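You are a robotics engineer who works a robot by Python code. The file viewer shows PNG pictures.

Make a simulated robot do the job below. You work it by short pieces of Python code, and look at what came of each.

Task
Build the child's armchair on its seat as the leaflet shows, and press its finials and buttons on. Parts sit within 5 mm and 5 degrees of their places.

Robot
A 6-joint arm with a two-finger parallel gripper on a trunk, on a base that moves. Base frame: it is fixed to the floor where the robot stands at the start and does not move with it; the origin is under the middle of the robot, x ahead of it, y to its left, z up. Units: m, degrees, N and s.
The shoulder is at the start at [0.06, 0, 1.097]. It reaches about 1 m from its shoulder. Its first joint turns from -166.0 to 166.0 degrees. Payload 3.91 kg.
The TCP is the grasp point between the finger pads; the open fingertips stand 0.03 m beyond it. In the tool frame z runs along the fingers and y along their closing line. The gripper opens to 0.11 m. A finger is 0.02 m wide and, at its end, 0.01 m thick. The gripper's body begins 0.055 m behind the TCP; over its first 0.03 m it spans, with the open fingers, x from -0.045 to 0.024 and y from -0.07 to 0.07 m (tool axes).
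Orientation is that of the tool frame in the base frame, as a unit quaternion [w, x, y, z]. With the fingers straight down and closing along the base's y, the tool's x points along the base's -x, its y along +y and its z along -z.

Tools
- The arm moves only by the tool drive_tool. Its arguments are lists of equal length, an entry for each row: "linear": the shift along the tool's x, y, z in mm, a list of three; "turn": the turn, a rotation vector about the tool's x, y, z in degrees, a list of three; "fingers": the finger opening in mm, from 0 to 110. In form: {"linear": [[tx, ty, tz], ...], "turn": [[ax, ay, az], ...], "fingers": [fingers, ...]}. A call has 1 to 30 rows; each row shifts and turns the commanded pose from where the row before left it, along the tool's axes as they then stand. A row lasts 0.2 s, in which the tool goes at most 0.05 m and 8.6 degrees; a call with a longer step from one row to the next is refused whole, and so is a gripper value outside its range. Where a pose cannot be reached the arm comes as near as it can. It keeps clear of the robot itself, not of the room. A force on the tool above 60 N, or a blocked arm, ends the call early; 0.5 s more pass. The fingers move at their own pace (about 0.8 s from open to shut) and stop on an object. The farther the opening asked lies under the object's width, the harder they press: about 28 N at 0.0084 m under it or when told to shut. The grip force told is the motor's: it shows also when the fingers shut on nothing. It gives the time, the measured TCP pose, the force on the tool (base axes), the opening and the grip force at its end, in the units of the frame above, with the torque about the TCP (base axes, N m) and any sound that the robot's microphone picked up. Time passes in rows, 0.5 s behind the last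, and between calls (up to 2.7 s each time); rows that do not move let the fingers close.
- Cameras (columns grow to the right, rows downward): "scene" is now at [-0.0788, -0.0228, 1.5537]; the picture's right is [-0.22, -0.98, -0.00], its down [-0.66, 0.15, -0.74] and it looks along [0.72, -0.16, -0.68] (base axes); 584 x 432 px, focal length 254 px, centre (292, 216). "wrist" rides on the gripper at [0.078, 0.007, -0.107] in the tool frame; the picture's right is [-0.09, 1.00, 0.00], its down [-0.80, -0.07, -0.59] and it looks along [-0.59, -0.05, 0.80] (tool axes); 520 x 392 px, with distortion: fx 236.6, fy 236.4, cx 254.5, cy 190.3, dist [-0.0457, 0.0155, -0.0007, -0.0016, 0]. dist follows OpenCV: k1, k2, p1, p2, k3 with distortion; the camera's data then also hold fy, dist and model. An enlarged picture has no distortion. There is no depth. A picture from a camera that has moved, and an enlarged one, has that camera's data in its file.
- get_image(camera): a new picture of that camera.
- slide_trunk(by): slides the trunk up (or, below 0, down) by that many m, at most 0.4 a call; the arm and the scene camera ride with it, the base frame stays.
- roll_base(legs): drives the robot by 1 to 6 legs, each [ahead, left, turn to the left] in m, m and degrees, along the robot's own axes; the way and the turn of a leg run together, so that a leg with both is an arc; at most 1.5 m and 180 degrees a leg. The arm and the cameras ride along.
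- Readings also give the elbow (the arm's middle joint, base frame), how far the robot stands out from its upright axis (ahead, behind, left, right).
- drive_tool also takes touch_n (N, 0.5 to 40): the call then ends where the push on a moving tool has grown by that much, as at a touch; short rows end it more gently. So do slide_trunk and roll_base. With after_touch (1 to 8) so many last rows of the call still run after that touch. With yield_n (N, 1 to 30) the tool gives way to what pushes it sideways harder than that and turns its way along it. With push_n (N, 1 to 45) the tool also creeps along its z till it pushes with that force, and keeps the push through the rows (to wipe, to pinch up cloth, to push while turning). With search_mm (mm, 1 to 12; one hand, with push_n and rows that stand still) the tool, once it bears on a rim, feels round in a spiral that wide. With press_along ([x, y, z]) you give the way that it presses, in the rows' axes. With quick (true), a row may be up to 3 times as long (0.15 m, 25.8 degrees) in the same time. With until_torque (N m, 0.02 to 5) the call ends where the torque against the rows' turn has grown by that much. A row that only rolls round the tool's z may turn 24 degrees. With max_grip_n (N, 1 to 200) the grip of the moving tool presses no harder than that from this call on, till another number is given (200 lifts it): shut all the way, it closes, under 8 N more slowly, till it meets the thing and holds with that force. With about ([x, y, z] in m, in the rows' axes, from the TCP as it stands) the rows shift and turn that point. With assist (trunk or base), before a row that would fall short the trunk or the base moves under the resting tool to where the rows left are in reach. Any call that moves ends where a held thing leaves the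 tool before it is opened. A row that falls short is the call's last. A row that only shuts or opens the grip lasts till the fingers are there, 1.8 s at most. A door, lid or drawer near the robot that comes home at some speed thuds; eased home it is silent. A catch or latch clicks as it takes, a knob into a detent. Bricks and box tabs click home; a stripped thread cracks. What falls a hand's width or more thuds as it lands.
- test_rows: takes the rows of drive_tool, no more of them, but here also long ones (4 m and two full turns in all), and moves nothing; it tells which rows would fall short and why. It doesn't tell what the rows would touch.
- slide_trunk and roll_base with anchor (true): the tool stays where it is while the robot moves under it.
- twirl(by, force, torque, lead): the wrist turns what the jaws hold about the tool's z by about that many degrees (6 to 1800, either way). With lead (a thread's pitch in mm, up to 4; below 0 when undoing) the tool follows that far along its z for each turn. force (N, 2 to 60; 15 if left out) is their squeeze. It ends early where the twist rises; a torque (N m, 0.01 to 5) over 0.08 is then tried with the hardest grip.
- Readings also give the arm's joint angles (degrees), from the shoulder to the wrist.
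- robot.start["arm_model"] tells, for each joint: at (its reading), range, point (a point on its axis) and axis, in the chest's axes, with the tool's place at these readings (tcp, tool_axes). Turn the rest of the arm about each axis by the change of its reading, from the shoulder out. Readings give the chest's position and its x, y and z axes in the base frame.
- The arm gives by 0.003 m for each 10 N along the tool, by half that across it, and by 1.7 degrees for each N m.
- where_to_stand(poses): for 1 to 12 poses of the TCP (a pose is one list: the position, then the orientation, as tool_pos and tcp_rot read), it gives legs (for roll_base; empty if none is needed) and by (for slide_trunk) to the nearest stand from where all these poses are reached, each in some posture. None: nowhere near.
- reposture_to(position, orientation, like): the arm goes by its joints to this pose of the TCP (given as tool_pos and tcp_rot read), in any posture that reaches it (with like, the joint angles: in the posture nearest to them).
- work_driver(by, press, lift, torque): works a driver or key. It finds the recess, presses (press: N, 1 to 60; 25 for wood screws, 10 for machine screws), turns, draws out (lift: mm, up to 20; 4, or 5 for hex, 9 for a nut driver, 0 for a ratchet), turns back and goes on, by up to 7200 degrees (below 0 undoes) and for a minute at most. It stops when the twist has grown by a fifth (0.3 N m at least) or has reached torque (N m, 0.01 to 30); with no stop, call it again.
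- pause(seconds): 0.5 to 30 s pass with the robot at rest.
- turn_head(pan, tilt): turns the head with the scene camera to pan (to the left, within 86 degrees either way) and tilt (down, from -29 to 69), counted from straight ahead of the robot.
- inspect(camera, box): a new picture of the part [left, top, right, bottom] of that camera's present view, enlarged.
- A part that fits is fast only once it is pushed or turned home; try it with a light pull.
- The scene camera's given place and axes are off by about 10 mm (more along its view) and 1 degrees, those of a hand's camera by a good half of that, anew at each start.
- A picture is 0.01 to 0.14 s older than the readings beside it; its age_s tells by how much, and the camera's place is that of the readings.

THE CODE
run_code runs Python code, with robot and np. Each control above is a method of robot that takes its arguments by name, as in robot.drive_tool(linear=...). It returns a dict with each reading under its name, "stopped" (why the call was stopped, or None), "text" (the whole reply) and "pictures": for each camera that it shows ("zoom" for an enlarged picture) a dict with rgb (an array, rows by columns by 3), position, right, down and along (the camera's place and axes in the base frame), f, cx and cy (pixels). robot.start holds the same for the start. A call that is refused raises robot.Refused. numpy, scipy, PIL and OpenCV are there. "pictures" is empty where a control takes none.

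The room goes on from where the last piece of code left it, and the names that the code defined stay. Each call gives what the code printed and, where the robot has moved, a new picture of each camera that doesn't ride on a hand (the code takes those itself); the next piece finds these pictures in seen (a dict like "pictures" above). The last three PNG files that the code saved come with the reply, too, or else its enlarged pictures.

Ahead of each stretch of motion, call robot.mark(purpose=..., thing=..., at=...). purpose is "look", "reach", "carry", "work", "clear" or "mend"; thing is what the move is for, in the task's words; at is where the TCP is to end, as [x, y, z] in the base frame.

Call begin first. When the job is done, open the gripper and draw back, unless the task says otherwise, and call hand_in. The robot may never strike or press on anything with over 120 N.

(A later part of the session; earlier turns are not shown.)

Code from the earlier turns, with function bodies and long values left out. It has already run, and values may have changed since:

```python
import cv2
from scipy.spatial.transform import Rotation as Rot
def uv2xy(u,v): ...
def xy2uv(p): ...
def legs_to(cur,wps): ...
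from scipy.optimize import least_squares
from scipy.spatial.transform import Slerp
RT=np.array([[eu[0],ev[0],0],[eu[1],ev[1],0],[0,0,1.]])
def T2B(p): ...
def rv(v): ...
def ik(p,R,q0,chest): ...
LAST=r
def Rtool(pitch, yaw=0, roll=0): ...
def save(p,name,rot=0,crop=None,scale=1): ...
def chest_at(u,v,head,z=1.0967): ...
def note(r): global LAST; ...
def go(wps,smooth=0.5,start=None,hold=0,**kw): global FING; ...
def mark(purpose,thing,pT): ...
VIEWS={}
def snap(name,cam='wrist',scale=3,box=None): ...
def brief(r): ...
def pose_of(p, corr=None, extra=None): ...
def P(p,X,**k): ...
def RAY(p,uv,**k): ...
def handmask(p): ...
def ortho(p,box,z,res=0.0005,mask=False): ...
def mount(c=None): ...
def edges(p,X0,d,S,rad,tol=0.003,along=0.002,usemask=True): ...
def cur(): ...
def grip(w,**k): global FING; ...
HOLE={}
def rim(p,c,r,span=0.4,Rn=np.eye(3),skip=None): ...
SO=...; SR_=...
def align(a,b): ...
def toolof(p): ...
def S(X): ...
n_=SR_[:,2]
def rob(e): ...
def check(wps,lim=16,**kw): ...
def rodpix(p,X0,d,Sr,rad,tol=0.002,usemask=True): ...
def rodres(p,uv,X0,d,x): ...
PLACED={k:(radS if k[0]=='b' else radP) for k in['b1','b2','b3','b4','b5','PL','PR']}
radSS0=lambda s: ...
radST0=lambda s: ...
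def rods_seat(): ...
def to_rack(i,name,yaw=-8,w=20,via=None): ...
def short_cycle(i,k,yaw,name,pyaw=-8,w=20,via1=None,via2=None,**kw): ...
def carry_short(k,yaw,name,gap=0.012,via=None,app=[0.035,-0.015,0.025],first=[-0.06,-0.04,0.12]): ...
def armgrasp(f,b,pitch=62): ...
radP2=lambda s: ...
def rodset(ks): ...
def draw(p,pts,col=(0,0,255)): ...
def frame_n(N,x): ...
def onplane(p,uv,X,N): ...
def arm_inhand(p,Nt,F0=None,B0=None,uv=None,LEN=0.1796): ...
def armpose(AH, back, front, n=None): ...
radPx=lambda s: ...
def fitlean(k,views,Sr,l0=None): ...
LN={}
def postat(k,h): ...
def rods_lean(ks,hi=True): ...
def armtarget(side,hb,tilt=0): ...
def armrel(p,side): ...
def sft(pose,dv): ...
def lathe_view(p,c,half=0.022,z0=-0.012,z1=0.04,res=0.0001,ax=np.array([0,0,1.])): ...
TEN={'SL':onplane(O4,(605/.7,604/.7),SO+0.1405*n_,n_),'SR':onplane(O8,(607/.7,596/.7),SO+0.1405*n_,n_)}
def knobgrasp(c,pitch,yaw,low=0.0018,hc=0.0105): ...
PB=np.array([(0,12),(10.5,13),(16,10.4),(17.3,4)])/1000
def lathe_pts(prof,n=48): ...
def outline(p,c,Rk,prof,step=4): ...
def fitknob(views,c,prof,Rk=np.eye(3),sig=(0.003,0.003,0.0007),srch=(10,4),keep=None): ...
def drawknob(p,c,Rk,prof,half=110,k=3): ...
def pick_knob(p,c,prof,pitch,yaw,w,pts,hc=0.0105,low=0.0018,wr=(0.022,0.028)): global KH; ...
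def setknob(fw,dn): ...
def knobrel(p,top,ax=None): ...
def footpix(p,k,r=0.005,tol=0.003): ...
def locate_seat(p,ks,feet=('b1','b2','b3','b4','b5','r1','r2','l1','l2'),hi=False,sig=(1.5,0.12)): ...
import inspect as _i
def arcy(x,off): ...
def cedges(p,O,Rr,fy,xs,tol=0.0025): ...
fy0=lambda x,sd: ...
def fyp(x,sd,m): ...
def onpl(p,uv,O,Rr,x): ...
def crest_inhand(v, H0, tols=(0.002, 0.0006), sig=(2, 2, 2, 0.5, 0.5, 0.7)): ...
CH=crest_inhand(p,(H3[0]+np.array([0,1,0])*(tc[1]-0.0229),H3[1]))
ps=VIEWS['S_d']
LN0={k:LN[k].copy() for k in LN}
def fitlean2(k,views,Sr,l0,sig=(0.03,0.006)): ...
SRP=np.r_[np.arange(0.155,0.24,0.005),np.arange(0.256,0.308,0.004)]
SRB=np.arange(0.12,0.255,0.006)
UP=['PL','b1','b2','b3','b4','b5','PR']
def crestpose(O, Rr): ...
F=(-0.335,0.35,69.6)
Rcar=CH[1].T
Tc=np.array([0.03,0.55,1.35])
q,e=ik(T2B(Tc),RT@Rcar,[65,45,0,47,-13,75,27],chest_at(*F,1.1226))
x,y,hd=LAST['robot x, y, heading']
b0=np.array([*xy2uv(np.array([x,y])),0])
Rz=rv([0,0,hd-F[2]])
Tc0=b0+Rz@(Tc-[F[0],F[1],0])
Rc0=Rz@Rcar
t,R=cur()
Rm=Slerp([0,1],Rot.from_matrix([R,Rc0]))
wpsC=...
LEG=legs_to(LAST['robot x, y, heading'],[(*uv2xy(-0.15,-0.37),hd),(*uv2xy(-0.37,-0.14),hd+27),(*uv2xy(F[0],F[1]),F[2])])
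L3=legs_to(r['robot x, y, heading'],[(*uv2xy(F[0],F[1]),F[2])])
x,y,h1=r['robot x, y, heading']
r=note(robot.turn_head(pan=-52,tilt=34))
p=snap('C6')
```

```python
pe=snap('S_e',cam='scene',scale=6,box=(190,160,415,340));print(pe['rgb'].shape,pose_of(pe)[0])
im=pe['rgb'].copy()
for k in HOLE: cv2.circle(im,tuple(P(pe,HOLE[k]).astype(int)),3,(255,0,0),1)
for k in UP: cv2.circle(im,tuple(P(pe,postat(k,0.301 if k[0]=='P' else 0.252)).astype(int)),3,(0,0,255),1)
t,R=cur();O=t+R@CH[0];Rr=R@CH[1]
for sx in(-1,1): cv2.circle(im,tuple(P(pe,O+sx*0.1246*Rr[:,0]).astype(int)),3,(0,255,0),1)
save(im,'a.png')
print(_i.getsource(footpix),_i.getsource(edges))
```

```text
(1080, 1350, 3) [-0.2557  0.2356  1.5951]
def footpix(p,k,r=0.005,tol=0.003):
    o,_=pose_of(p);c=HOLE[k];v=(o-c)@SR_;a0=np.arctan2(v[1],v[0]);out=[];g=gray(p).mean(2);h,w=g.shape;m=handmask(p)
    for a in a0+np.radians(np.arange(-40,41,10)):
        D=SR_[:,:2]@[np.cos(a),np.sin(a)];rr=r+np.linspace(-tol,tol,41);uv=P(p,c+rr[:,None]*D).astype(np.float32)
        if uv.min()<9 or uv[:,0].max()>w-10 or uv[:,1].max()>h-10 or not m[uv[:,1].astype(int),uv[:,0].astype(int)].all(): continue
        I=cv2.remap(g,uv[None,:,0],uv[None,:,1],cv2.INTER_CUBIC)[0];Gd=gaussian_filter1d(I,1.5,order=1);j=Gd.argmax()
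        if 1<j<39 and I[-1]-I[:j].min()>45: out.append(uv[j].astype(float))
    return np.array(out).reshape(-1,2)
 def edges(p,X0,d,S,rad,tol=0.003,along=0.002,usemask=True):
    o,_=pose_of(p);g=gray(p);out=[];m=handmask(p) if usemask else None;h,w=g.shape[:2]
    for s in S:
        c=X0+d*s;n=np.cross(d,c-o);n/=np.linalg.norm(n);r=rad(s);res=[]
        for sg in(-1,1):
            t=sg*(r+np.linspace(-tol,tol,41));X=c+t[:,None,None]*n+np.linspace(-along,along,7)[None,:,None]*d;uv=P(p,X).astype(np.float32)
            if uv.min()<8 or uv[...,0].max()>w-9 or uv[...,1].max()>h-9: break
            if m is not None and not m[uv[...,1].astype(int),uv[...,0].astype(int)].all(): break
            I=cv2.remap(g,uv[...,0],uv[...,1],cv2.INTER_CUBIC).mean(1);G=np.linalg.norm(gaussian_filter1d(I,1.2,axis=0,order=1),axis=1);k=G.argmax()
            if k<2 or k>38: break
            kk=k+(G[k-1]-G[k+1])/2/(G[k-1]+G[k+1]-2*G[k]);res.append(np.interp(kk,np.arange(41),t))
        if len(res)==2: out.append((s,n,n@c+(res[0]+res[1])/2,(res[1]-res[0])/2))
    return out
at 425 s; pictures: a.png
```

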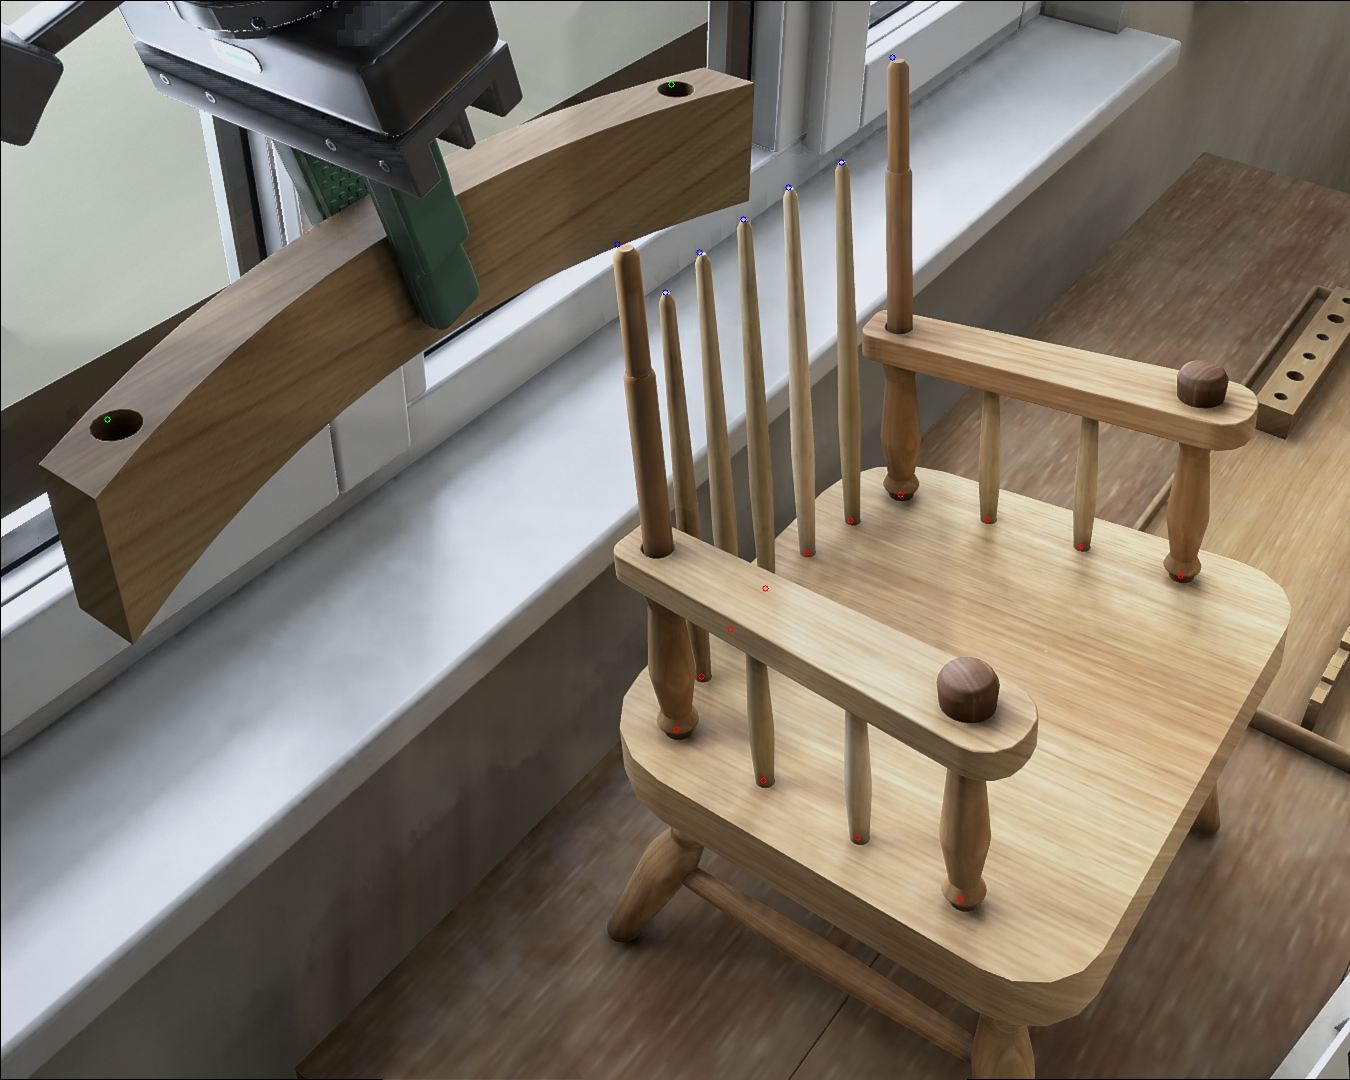

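```python
def rods_low(ks):
    out=[]
    for k in ks:
        d=n_+SR_[:,:2]@LN[k];X0=HOLE[k]-0.013*n_-0.013*d
        out.append((X0,d,np.arange(0.032,0.062,0.003),PLACED[k]))
    return out
def locate_low(p,ks,feet,sig=(3,0.15)):
    p['extra']=np.zeros(6);rods=rods_low(ks);um=p['cam']=='wrist'
    for tol in(0.0035,0.0013):
        rb=[(rodpix(p,X0,d,Sr,rad,tol,um),X0,d) for X0,d,Sr,rad in rods];rb=[x for x in rb if len(x[0])>2]
        fb=[(k,footpix(p,k,tol=tol+0.0005)) for k in feet];fb=[x for x in fb if len(x[1])>5]
        def fr(k,uv,x):
            o,d=RAY(p,uv,extra=x);X=o+d*(((HOLE[k]-o)@n_)/(d@n_))[:,None];return (np.linalg.norm(X-HOLE[k],axis=1)-0.005)*np.abs(d@n_)
        f=lambda x:np.concatenate([rob(rodres(p,uv,X0,d,x)/2e-4)*np.sqrt(2/len(uv)) for uv,X0,d in rb]+[rob(fr(k,uv,x)/2.5e-4)*np.sqrt(1.5/len(uv)) for k,uv in fb]+[x/np.repeat(sig,3)])
        s=least_squares(f,p['extra']);p['extra']=s.x
    print('located: rods',[len(x[0]) for x in rb],'feet',[k for k,_ in fb],s.x.round(2),'cost',round(s.cost,1))
KE=['b1','b4','b5','l1','l2','r1','r2']
locate_low(pe,KE,KE);locate_low(ps,['b1','b2','b3','b4','b5','l1','l2'],['b1','b2','b3','b4','b5','l1','l2'])
for k in UP: LN[k]=fitlean2(k,[ps,pe],SRP if k[0]=='P' else SRB,LN[k],sig=(0.03,0.03))
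print([S(postat(k,0.301)).round(1) for k in('PL','PR')]);print(np.array([(S(postat(k,0.252))-S(HOLE[k]))[:2].round(1) for k in UP]).T)
t,R=cur();O=t+R@CH[0];Rr=R@CH[1]
def holes_in(v,O,Rr):
    out=[]
    for sx in(-1,1):
        X=O+sx*0.1246*Rr[:,0];c,r1,e=rim(v,X,0.0067,span=0.9,Rn=Rr);c,r1,e=rim(v,c,r1,span=0.5,Rn=Rr);c,r1,e=rim(v,c,r1,span=0.25,Rn=Rr);out.append(P(v,c));print('hole',P(v,c).round(1),'pred',P(v,X).round(1),round(r1*1000,2),round(e,2))
    return out
hh=holes_in(pe,O,Rr)
# height of the rail from its near end face
for a,b in[((97,499),(132,643)),((753,83),(749,202))]:
    A=onplane(pe,np.array(a,float),O+[0,0,-0.0012],Rr[:,2]);o=pose_of(pe)[0];N=np.cross(np.cross(Rr[:,2],A-o),Rr[:,2]);N/=np.linalg.norm(N);B=onplane(pe,np.array(b,float),A,N);print(((A-O)@Rr*1000).round(1),((B-A)@Rr*1000).round(1))
```

```text
located: rods [10, 10, 10, 10, 10, 10, 10] feet ['b1', 'b4', 'b5', 'l1', 'l2', 'r1', 'r2'] [-1.28 -1.02 -0.78 -0.06  0.03  0.07] cost 4.9
located: rods [10, 10, 10, 10, 10, 10, 10] feet ['b1', 'b2', 'b3', 'b4', 'b5', 'l1', 'l2'] [-0.28 -0.39 -0.34 -0.01 -0.01  0.02] cost 4.1
PL lean mrad [-2.9 14.6] [30, 29] med 0.5
b1 lean mrad [-0.1 14. ] [22, 23] med 0.39
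b2 lean mrad [ 1.7 15.3] [23, 23] med 0.45
b3 lean mrad [-0.7 11.9] [21, 22] med 0.6
b4 lean mrad [ 5.5 17.3] [23, 22] med 0.6
b5 lean mrad [ 4.4 16.9] [19, 23] med 0.46
PR lean mrad [ 0.9 16.7] [30, 30] med 0.59
[array([-125.5,    4.8,  301.1]), array([124.9,   5. , 301.3])]
[[-0.8 -0.   0.5 -0.2  1.5  1.2  0.2]
 [ 3.9  3.7  4.   3.2  4.6  4.5  4.4]]
hole [116.1 424.4] pred [113.  422.2] 6.65 0.04
hole [675.2  88.9] pred [674.3  85.8] 6.64 0.05
[-145.3  -20.4   -1.2] [ -0.5   0.3 -48.9]
[145.7 -20.4  -1.2] [  0.4  -0.6 -49.9]
at 425 s; pictures: none, as the robot has not moved
```

```python
nl=n_+0.015*SR_[:,1];nl/=np.linalg.norm(nl);RL=align(n_,nl)@SR_;HC=0.0494
def crest_at(h,dx=0.0,dy=0.0):
    B=SO+SR_@np.array([dx,dy+0.0153*(h+0.013),h]);return crestpose(B+HC*nl,RL)
def crestrel(t,R,tag=''):
    O=t+R@CH[0];Rr=R@CH[1];B=[O+sx*0.1246*Rr[:,0]-HC*Rr[:,2] for sx in(-1,1)]
    print(tag,[np.r_[(S(b)-S(postat(k,S(b)[2]/1000)))[:2],S(b)[2]].round(1) for b,k in zip(B,('PL','PR'))],'rot',np.degrees(Rot.from_matrix(RL.T@Rr).as_rotvec()).round(2))
G1,R1=crest_at(0.312,-0.0003)
wps=[(G1+0.028*nl+[-0.05,-0.01,0],R1,0,0.16),(G1+0.018*nl,R1,0,0.1),(G1,R1,0,0.05)]
if check(wps):
    mark('carry','the crest rail',crest_at(0.235)[0])
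    r=go(wps)
    p=snap('C7');save(p,'a.png');crestrel(*cur(),'reading')
    pf=snap('S_f',cam='scene',scale=6,box=(270,140,415,340));save(pf,'b.png')
```

```text
OK rows 16 err 0.0 min [ 55   4   0  26 -14  80  24] max [ 63  50   0  81 -10  92  36] step [1 5 0 6 1 2 1] end [ 63  50   0  28 -13  90  25]
t 428.7 T [0.3324 0.6251 1.2873] pitch 73.2 yaw -90.2 roll -6.9 F [-0.4  0.8 -2.8] M [0.03 0.   0.04] w 0.0235 28.5  
reading [array([ -0.9,  -0.6, 310.9]), array([ -2.1,  -0.6, 310.5])] rot [-0.08  0.09  0.05]
at 429 s; pictures: scene, a.png, b.png
```

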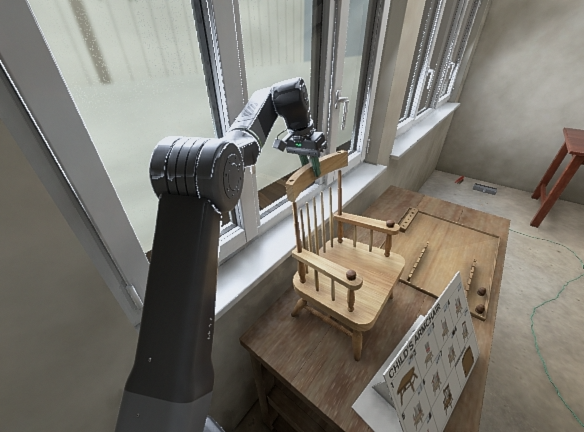

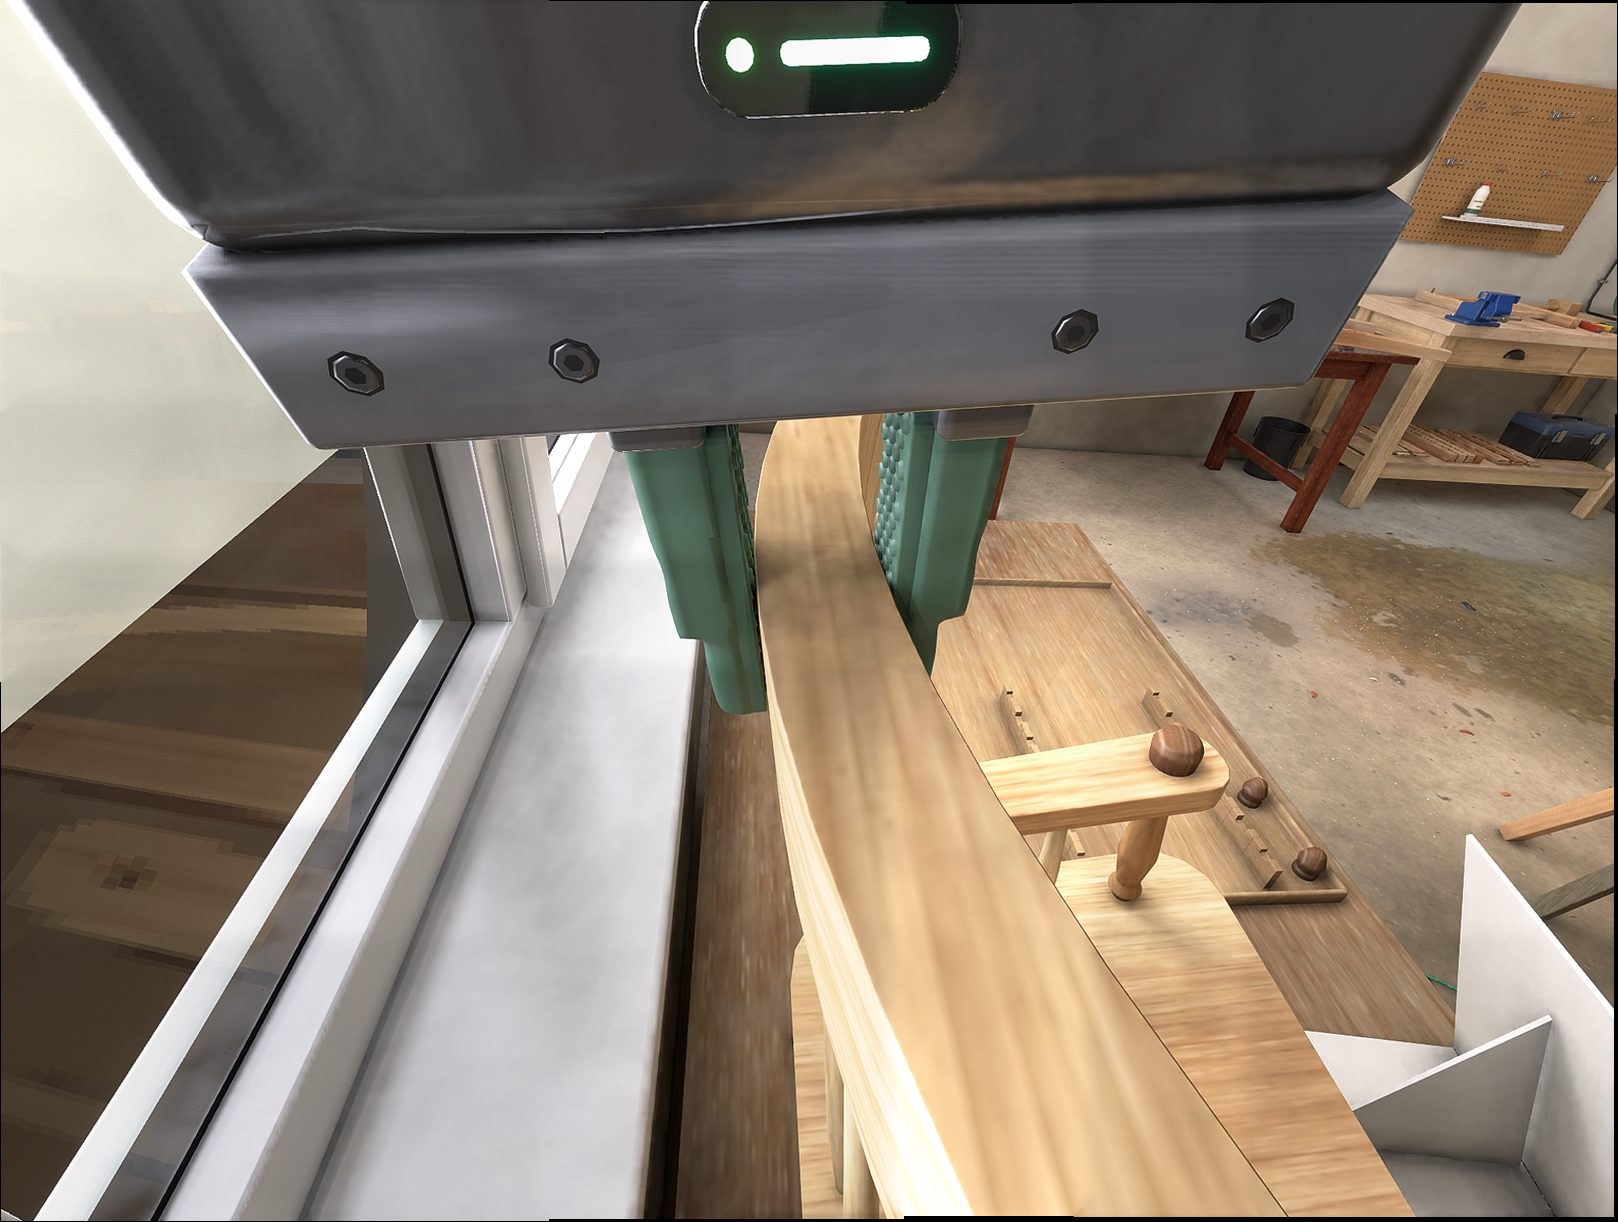

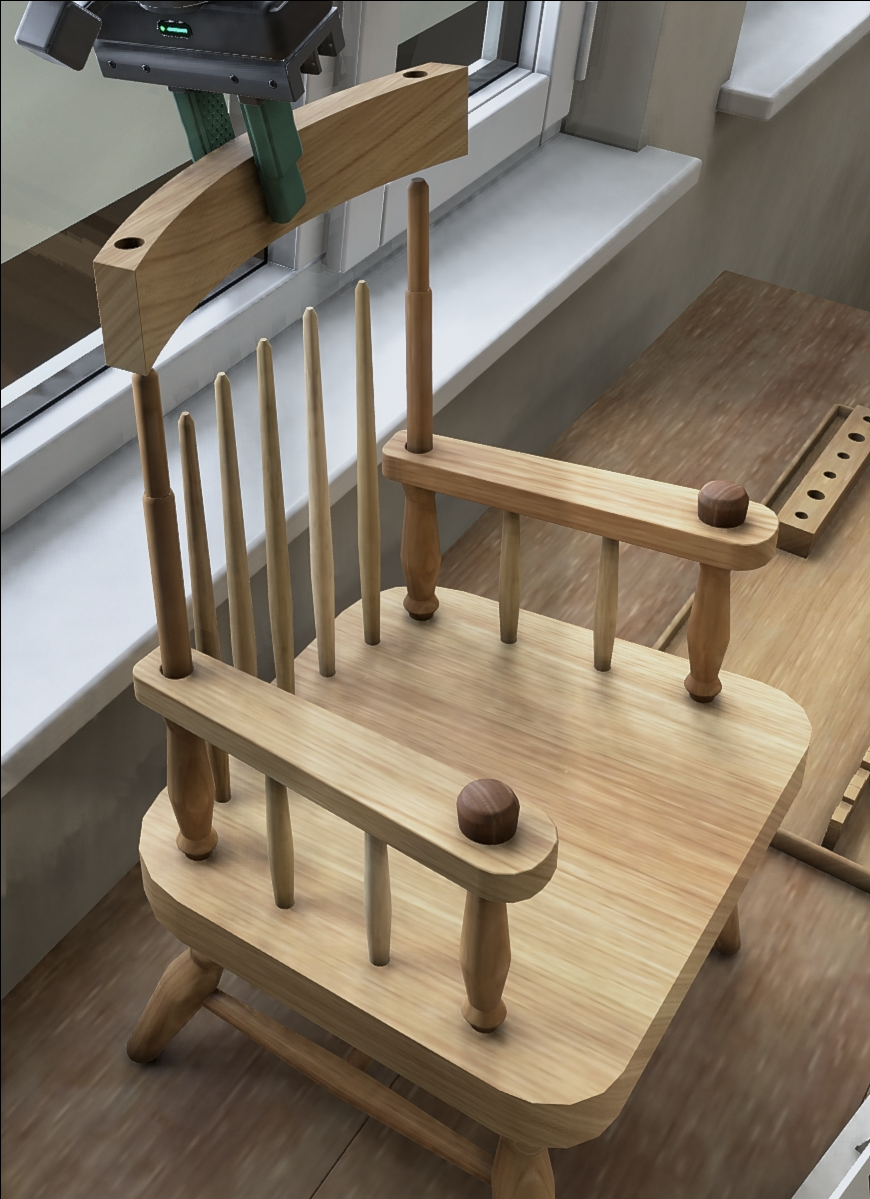

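```python
def locate_full(p,sig=(3,0.15),hi=True):
    locate_low(p,KE,KE,sig)
    if not hi: return
    rods=rods_low(KE)+[(HOLE[k]-0.013*n_,n_+SR_[:,:2]@LN[k],SRP if k[0]=='P' else SRB,(lambda k:lambda s:PLACED[k](s+0.013))(k)) for k in UP]
    rb=[(rodpix(p,X0,d,Sr,rad,0.0013,False),X0,d) for X0,d,Sr,rad in rods];rb=[x for x in rb if len(x[0])>2]
    x0=p['extra'].copy()
    f=lambda x:np.concatenate([rob(rodres(p,uv,X0,d,x)/2e-4)*np.sqrt(2/len(uv)) for uv,X0,d in rb]+[(x-x0)/np.repeat([0.7,0.07],3)])
    s=least_squares(f,x0);p['extra']=s.x;print('  all rods',s.x.round(2),round(s.cost,1))
locate_full(pf)
PB2=PB.copy();PB2[:,0]*=1.03
BR,e=fitknob([ps,pf,pe],TEN['SR']-0.0125*n_,PB2,Rk=SR_,sig=(0.003,0.003,0.003),srch=(6,3));print('button',S(BR),e)
def crestfit(pw,psn,t0,R0,useb=True):
    O=t0+R0@CH[0];Rr=R0@CH[1];hh=holes_in(psn,O,Rr);tm,Rm=mount()
    if useb:
        pw['extra']=np.zeros(6);c,e=fitknob([pw],BR,PB2,Rk=SR_,sig=(0.003,0.003,0.0005),srch=(10,4));ub=P(pw,c);print('button in wrist',S(c).round(1),e)
    def pose(z): return t0+SR_@z[:3]/1000,SR_@rv(z[3:])@SR_.T@R0
    def f(z):
        t,R=pose(z);O=t+R@CH[0];Rr=R@CH[1];out=[(P(psn,O+sx*0.1246*Rr[:,0])-u)/0.4 for sx,u in zip((-1,1),hh)]
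        if useb: cc=(BR-(t+R@tm))@(R@Rm);out.append((cc[:2]/cc[2]*pw['f']+[pw['cx'],pw['cy']]-ub)/1.2)
        return np.concatenate(out+[z/np.repeat([2.0,0.15],3)])
    s=least_squares(f,np.zeros(6));print('corr',s.x.round(2),'+-',np.sqrt(np.diag(np.linalg.inv(s.jac.T@s.jac))).round(2),'res',s.fun.round(1));return pose(s.x)
p['extra']=np.zeros(6);t0,R0=toolof(p);crest_inhand(p,CH)
for ub in(False,True):
    tt,RR=crestfit(p,pf,t0,R0,ub);crestrel(tt,RR,'fit')
```

```text
located: rods [9, 10, 10, 10, 10, 10, 10] feet ['b1', 'b4', 'b5', 'l1', 'l2', 'r1', 'r2'] [-1.3  -0.96 -0.47 -0.07  0.03  0.06] cost 6.2
  all rods [-1.34 -0.92 -0.55 -0.07  0.03  0.07] 8.5
button [ 139.4677 -176.5285  127.9377] 0.57
in hand [ 0.18  0.2   0.02 -0.39  0.12 -0.07] +- [0.37 0.02 0.11 0.35 0.1  0.06] n [142, 62] x [array([-0.102,  0.06 ]), array([-0.095,  0.061])] cost 11.7 TCP in rail [-2.46 22.41 -5.78]
hole [128.9 242.9] pred [129.  244.1] 6.54 0.06
hole [414.9  74. ] pred [415.2  74.4] 6.51 0.17
corr [ 0.39  0.41  0.21 -0.    0.06  0.01] +- [1.25 0.87 0.58 0.15 0.07 0.09] res [-0.   0.1  0.1 -0.1  0.2  0.2  0.1 -0.   0.4  0.1]
fit [array([ -0.5,  -0.2, 311.2]), array([ -1.8,  -0.2, 310.5])] rot [-0.08  0.15  0.07]
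hole [128.9 242.9] pred [129.  244.1] 6.54 0.06
hole [414.9  74. ] pred [415.2  74.4] 6.51 0.17
button in wrist [ 138.  -177.9  128.1] 0.63
corr [ 1.53  1.21 -0.29  0.02  0.01 -0.04] +- [0.65 0.44 0.35 0.11 0.06 0.08] res [ 0.2  0.1 -0.2 -0.2 -0.3 -0.4  0.8  0.6 -0.1  0.1  0.1 -0.2]
fit [array([  0.6,   0.7, 310.6]), array([ -0.6,   0.5, 310.1])] rot [-0.06  0.1   0.02]
at 429 s; pictures: none, as the robot has not moved
```

```python
wps=[(*crest_at(0.304,-0.0002,0.0001),0,0.015),(*crest_at(0.294,-0.0002,0.0001),0,0.012),(*crest_at(0.258,0.0003,0.0),0,0.025),(*crest_at(0.245,0.0003,0.0),0,0.012),(*crest_at(0.230,0.0003,0.0),0,0.015)]
assert check(wps,start=(tt,RR))
r=go(wps,start=(tt,RR),smooth=0.2,touch_n=5)
crestrel(*cur(),'reading')
p=snap('C8');crest_inhand(p,CH)
pf=snap('S_g',cam='scene',scale=6,box=(270,140,415,340));save(pf,'b.png',crop=(40,0,560,560),scale=2.2)
```

```text
OK rows 27 err 0.0 min [ 63  48   0  29 -14  77  25] max [ 64  49   0  43 -13  90  27] step [0 0 0 1 0 1 0] end [ 64  48   0  43 -14  77  27]
t 434.4 T [0.333  0.6146 1.2125] pitch 73.1 yaw -90.1 roll -7.1 F [-0.1 -0.4 -0.2] M [ 0.01 -0.2   0.03] w 0.0235 28.1 STOP: stopped in row 25: the force on the tool changed by as much as was asked; the commanded pose now lies on the row's line, as far along as the tool got
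   > stopped in row 25: the force on the tool changed by as much as was asked; the commanded pose now lies on the row's line, as far along as the tool got
reading [array([ -0.3,  -2.5, 235.3]), array([ -1.3,  -2.3, 235.3])] rot [-0.29 -0.01  0.09]
in hand [-0.02  0.16  0.1  -0.46  0.06 -0.06] +- [0.4  0.02 0.11 0.35 0.1  0.07] n [149, 76] x [array([-0.101,  0.061]), array([-0.099,  0.061])] cost 24.3 TCP in rail [-2.27 22.46 -5.83]
at 434 s; pictures: scene, b.png
```

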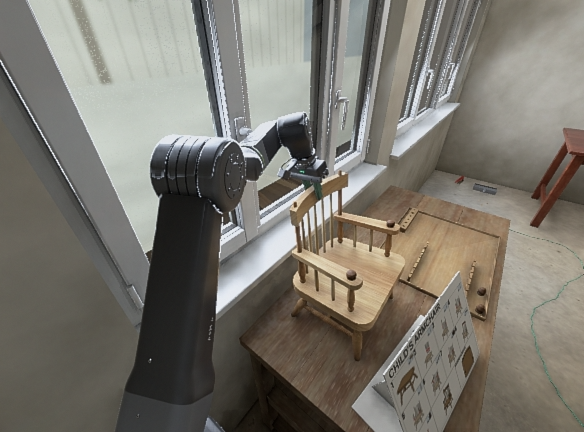

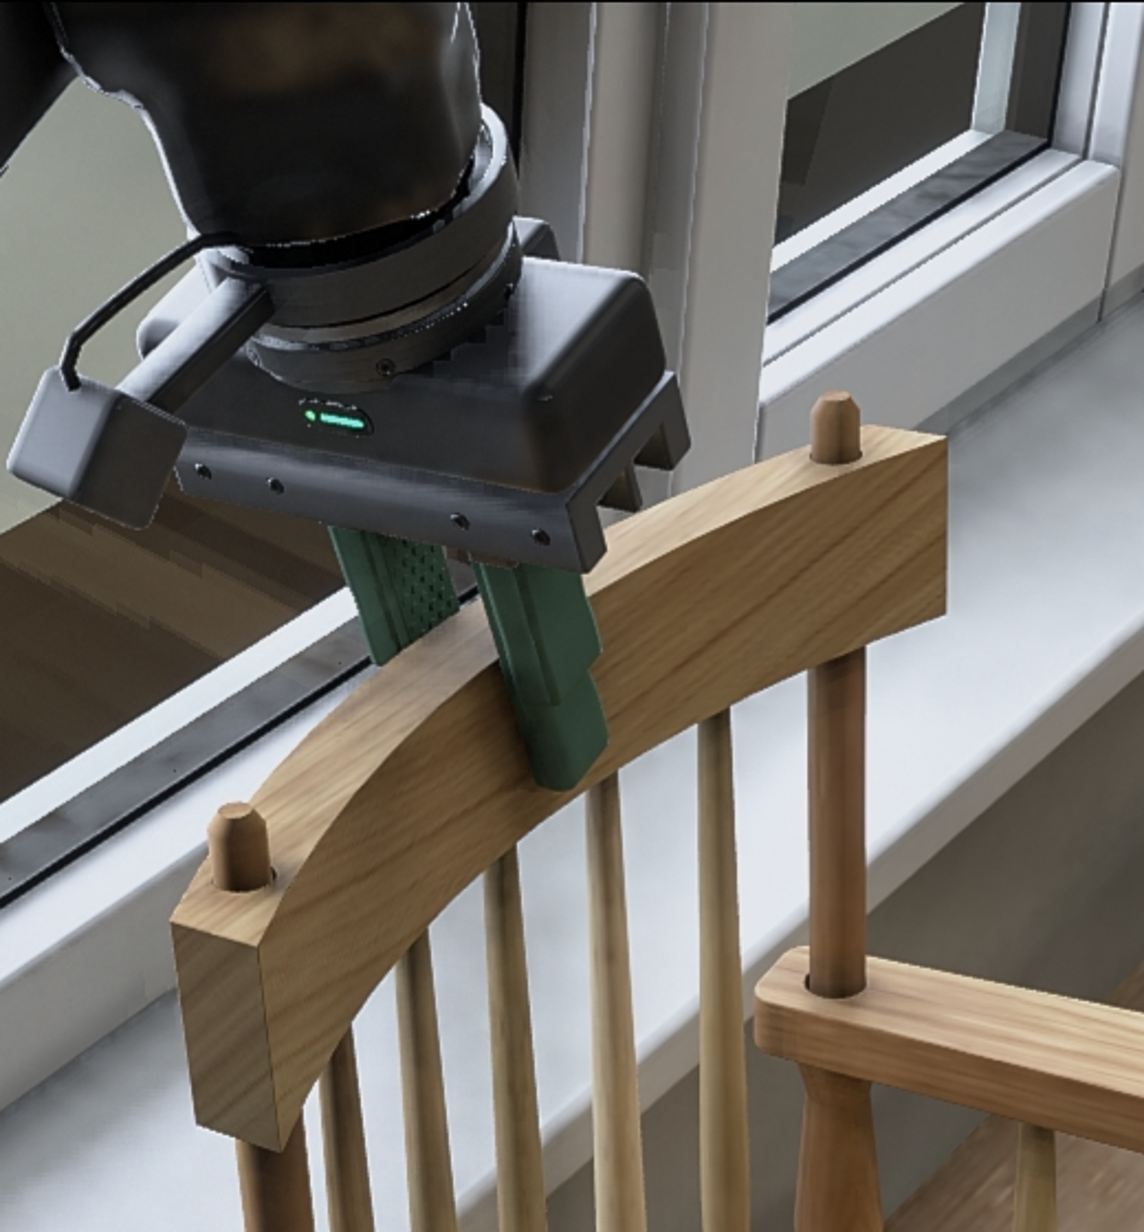

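```python
t,R=cur();Rt=Rtool(58,-55);Tt=np.array([0.0,0.48,1.30])
wps=[(t+0.012*nl,R,44,0.08),(t+0.07*nl+[-0.015,0,0],R,44,0.12),(np.array([0.17,0.52,1.33]),Rtool(66,-72),44,0.2),(Tt,Rt,44,0.2)]
assert check(wps,f0=44)
mark('clear','the crest rail',Tt)
r=grip(44)
r=go(wps)
pg=snap('S_h',cam='scene',scale=6,box=(270,140,415,340));save(pg,'b.png')
```

```text
OK rows 15 err 0.0 min [ 63 -10   0  38 -14  60 -21] max [ 74  48   0 100  11  84  27] step [2 7 0 8 3 4 6] end [ 74 -10   0 100  11  60 -21]
t 435.1 T [0.333  0.6144 1.2126] pitch 73.2 yaw -90.1 roll -7.1 F [ 0.6 -1.   0.4] M [-0.02 -0.03 -0.03] w 0.0434 0.1  
   > mean force: [0.37, 0.42, -0.08]
t 439.1 T [0.0009 0.4811 1.2972] pitch 57.5 yaw -55.1 roll 0.4 F [-0.3 -0.5 -0.4] M [ 0.02 -0.    0.03] w 0.0434 0.1
at 439 s; pictures: scene, b.png
```

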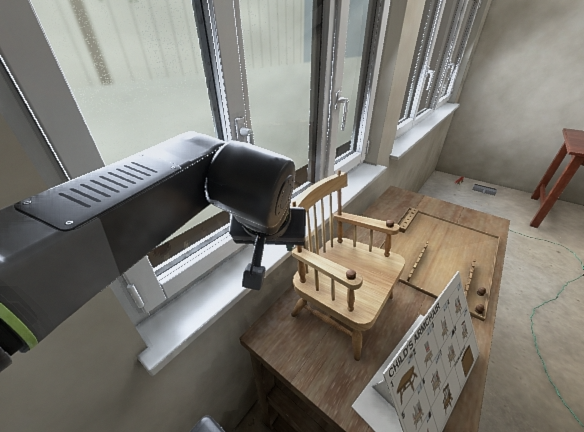

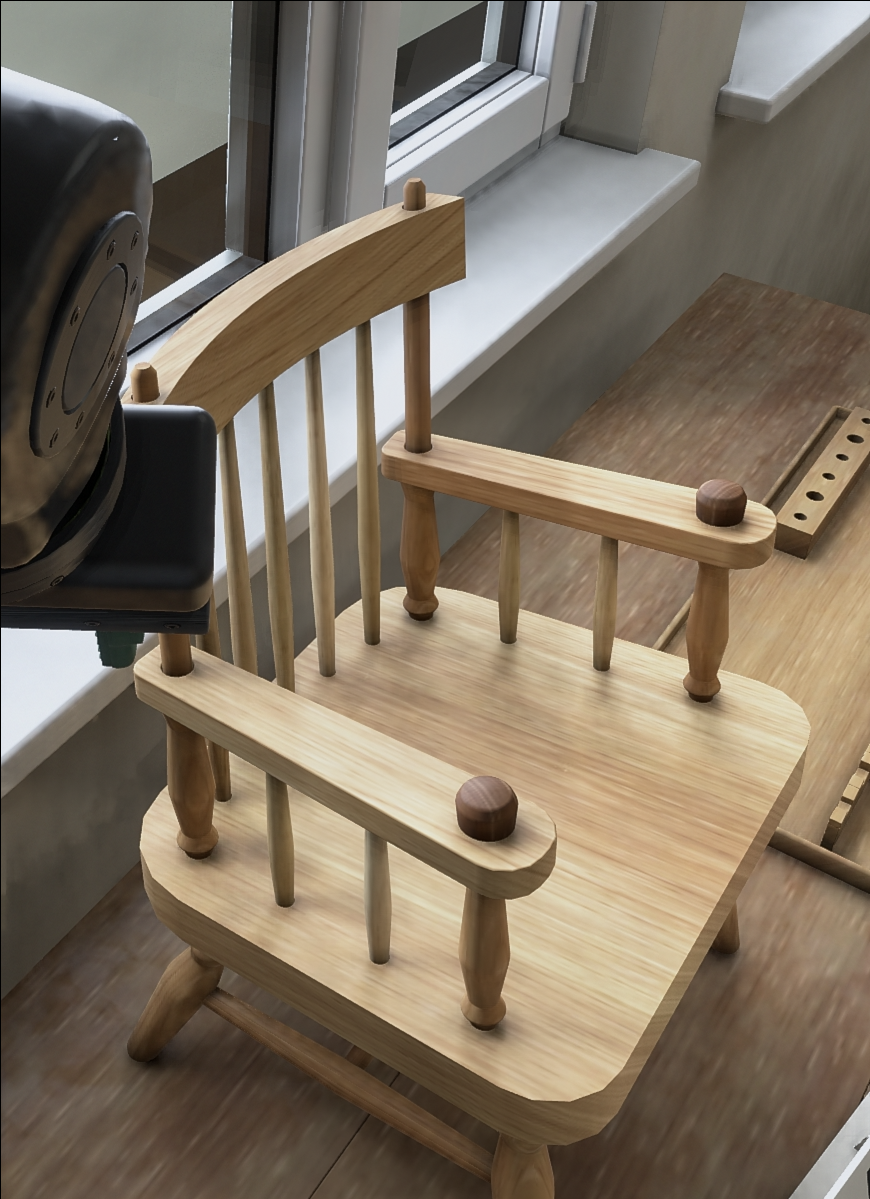

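```python
locate_low(pg,KE,KE)
LN1={k:LN[k].copy() for k in LN}
SRP2=np.arange(0.155,0.238,0.004);SRB2=np.arange(0.12,0.235,0.005)
for k in ['b2','b3','b4','b5','PR']: l=fitlean2(k,[pg],SRP2 if k[0]=='P' else SRB2,LN[k],sig=(0.001,0.03))
for k in('PL','PR'): l=fitlean2(k,[pg],np.arange(0.303,0.310,0.001),LN[k]+[0,0.007],sig=(0.001,0.03))
pG=VIEWS['S_g'];locate_low(pG,KE,KE)
for k in('PL','PR'): l=fitlean2(k,[pG],np.arange(0.303,0.310,0.001),LN[k],sig=(0.001,0.03))
a=pG['rgb'][160:420,100:490];b=pg['rgb'][160:420,100:490]
save(cv2.resize(np.vstack([a,b]),None,fx=3,fy=3,interpolation=cv2.INTER_CUBIC),'a.png')
print(n_,np.degrees(np.arccos(n_[2])),SR_)
```

```text
located: rods [10, 10, 10, 10, 10, 10, 10] feet ['b1', 'b4', 'b5', 'l1', 'l2', 'r1', 'r2'] [-1.51 -0.46 -0.2  -0.04  0.04  0.06] cost 5.7
b2 lean mrad [ 1.7 16.8] [23] med 0.41
b3 lean mrad [-0.7 15.7] [23] med 0.38
b4 lean mrad [ 5.5 17.6] [23] med 0.51
b5 lean mrad [ 4.4 17.2] [23] med 0.33
PR lean mrad [ 0.8 23.8] [21] med 0.25
PL lean mrad [-2.9 18.2] [5] med 0.13
PR lean mrad [ 0.9 21. ] [5] med 0.06
located: rods [9, 10, 10, 10, 10, 10, 10] feet ['b1', 'b4', 'b5', 'l1', 'l2', 'r1', 'r2'] [-1.18 -1.14 -0.98 -0.07  0.01  0.06] cost 6.5
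PL lean mrad [-2.9  8.9] [8] med 0.56
PR lean mrad [ 0.9 11.2] [5] med 0.02
[0.0014 0.1017 0.9948] 5.838836119392652 [[ 1.      0.0016  0.0014]
 [-0.0017  0.9948  0.1017]
 [-0.0012 -0.1017  0.9948]]
at 439 s; pictures: a.png
```

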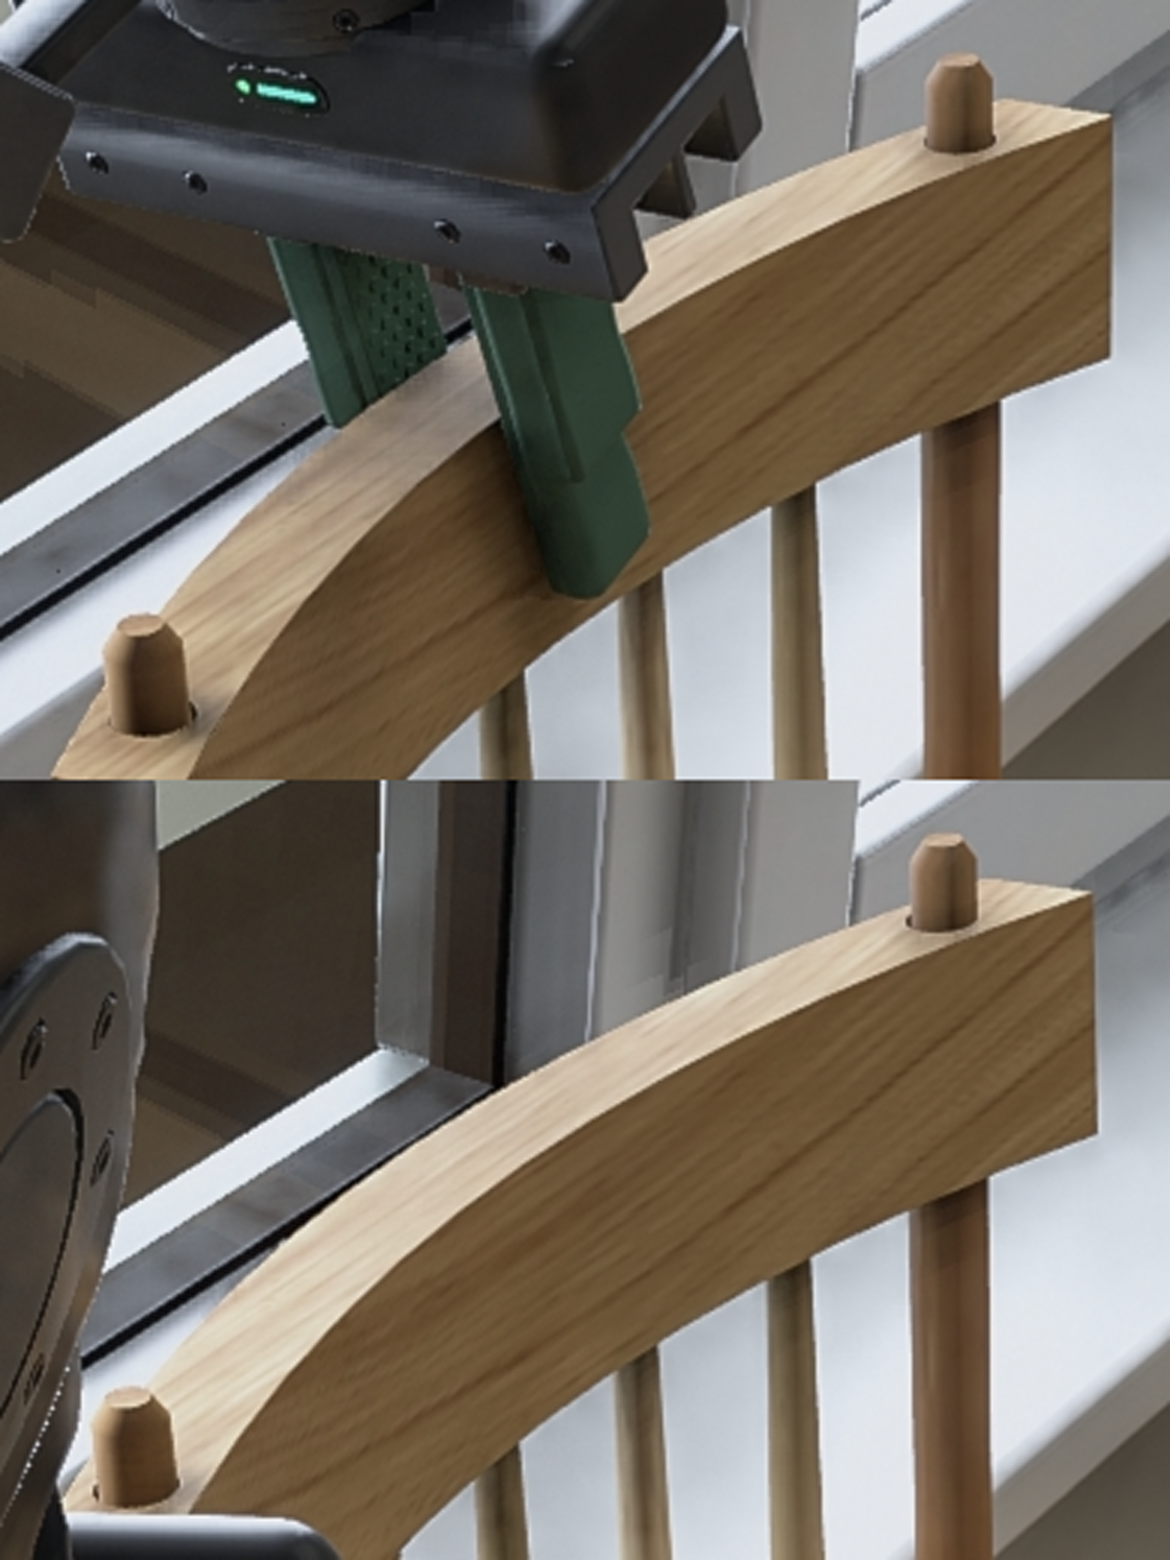

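```python
FIN=[np.array([0.616,0.05,0.7665]),np.array([0.7085,0.0526,0.7665])]
ph=snap('S_i',cam='scene',scale=6,box=(440,260,520,335))
cands=[]
for k,v in VIEWS.items():
    o,Rc=pose_of(v)
    for i,c in enumerate(FIN):
        X=c+[0,0,0.016];uv=P(v,X);d=(X-o)@Rc[:,2]
        if d>0 and 40<uv[0]<v['rgb'].shape[1]-40 and 40<uv[1]<v['rgb'].shape[0]-40 and (v['cam']!='wrist' or handmask(v)[int(uv[1]),int(uv[0])]): cands.append((round(v['f']/d/1000,2),k,i,round(np.degrees(np.arcsin((o-X)[2]/np.linalg.norm(o-X))))))
cands.sort(reverse=True);print(cands[:30])
ims=[]
for _,k,i,_ in cands[:12]:
    im=lathe_view(VIEWS[k],FIN[i],res=0.00015);cv2.putText(im,k+' '+str(i),(150,20),0,0.6,(255,255,0),2);ims.append(im)
save(np.vstack([np.hstack(ims[j:j+4]) for j in(0,4,8)]),'a.png')
```

```text
[(np.float64(3.63), 'C2c', 1, 44), (np.float64(3.43), 'H', 0, 41), (np.float64(3.34), 'H', 1, 50), (np.float64(3.31), 'H5', 0, 53), (np.float64(3.25), 'C', 0, 38), (np.float64(3.24), 'H5', 1, 49), (np.float64(3.18), 'C', 1, 46), (np.float64(2.61), 'B', 1, 63), (np.float64(2.52), 'M5', 1, 10), (np.float64(2.52), 'M4', 1, 10), (np.float64(2.35), 'M6', 1, 17), (np.float64(2.09), 'A', 1, 67), (np.float64(2.07), 'C2', 1, 18), (np.float64(1.95), 'C1', 1, 22), (np.float64(1.65), 'Sx', 1, 50), (np.float64(1.65), 'Sx', 0, 54), (np.float64(1.64), 'S_i', 0, 42), (np.float64(1.54), 'S_i', 1, 40), (np.float64(1.3), 'S2', 1, 57), (np.float64(1.3), 'S2', 0, 61), (np.float64(1.3), 'S1', 1, 57), (np.float64(1.3), 'S1', 0, 61), (np.float64(1.24), 'S0', 1, 56), (np.float64(1.24), 'S0', 0, 59), (np.float64(1.03), 'C8', 0, 36), (np.float64(0.97), 'C7', 0, 39), (np.float64(0.93), 'C8', 1, 34), (np.float64(0.88), 'C7', 1, 37), (np.float64(0.73), 'C6', 0, 37), (np.float64(0.68), 'C6', 1, 34)]
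at 439 s; pictures: a.png
```

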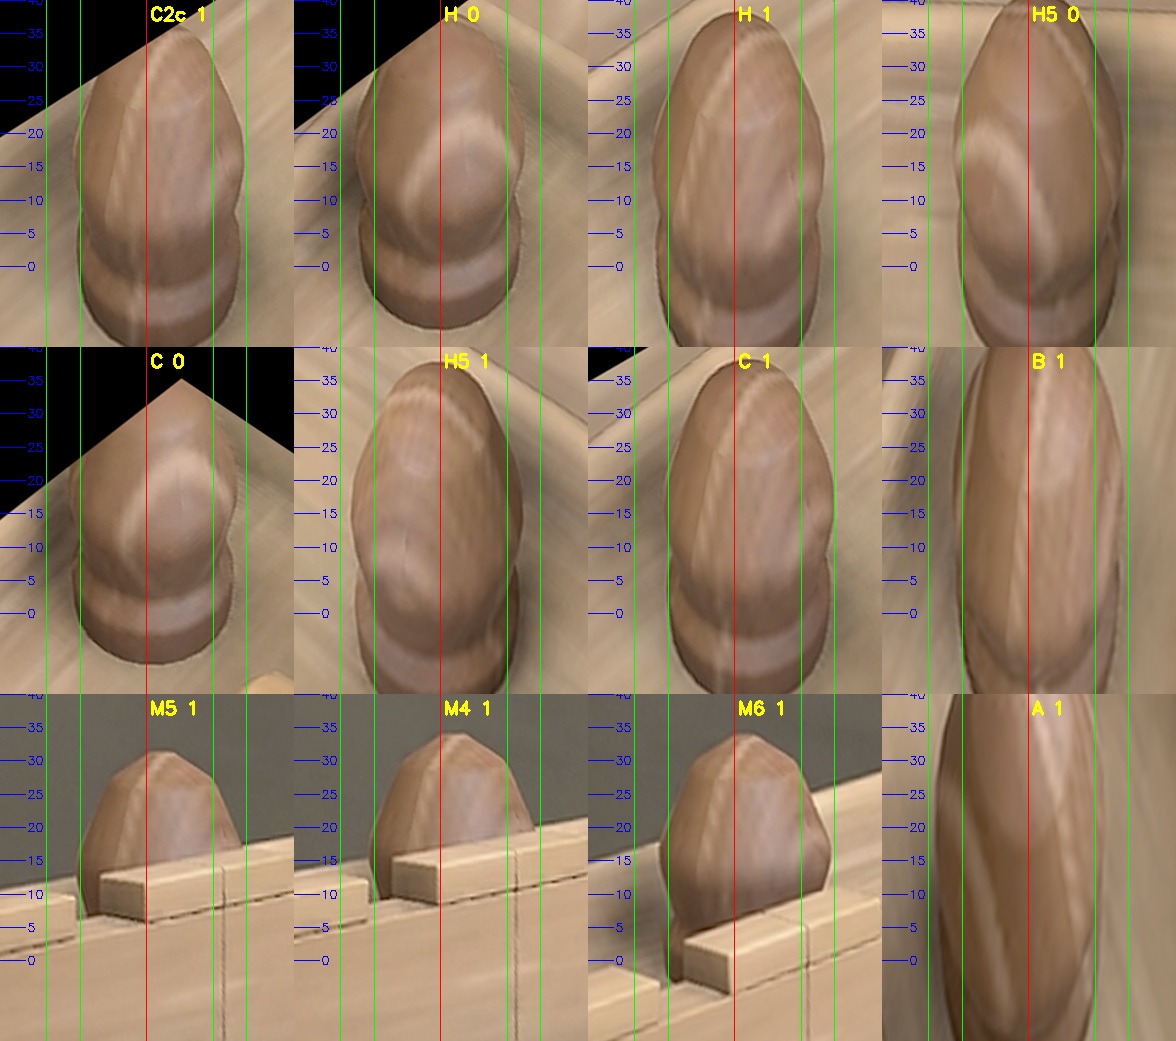

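```python
PF=np.array([[0,0.0121],[0.004,0.0121],[0.016,0.0128],[0.028,0.0085],[0.0325,0.0025]])
keepF=lambda D:(D[:,2]<0.0045)|(D[:,2]>0.0145)
ims=[]
for i,ks in enumerate((['H','H5','C','S_i'],['H','H5','C','C2c','C1','M6','S_i'])):
    c,e=fitknob([VIEWS[k] for k in ks],FIN[i],PF,keep=keepF,sig=(0.003,0.003,0.001),srch=(10,5,3));print(c,e);FIN[i]=c
for i,k in((0,'H5'),(1,'H5'),(1,'C'),(1,'M6')):
    c,e=fitknob([VIEWS[k]],FIN[i],PF,keep=keepF,srch=(6,3));ims.append(drawknob(VIEWS[k],c,np.eye(3),PF,half=80,k=2))
save(np.hstack(ims),'a.png')
save(np.hstack([cv2.resize(ortho(VIEWS[k],(0.57,0.75,0.0,0.13),0.7665,res=0.00025),None,fx=1,fy=1) for k in('H5','Sx')]),'b.png')
```

```text
[0.6147 0.0489 0.7673] 1.12
[0.7081 0.0541 0.7677] 1.24
at 439 s; pictures: a.png, b.png
```

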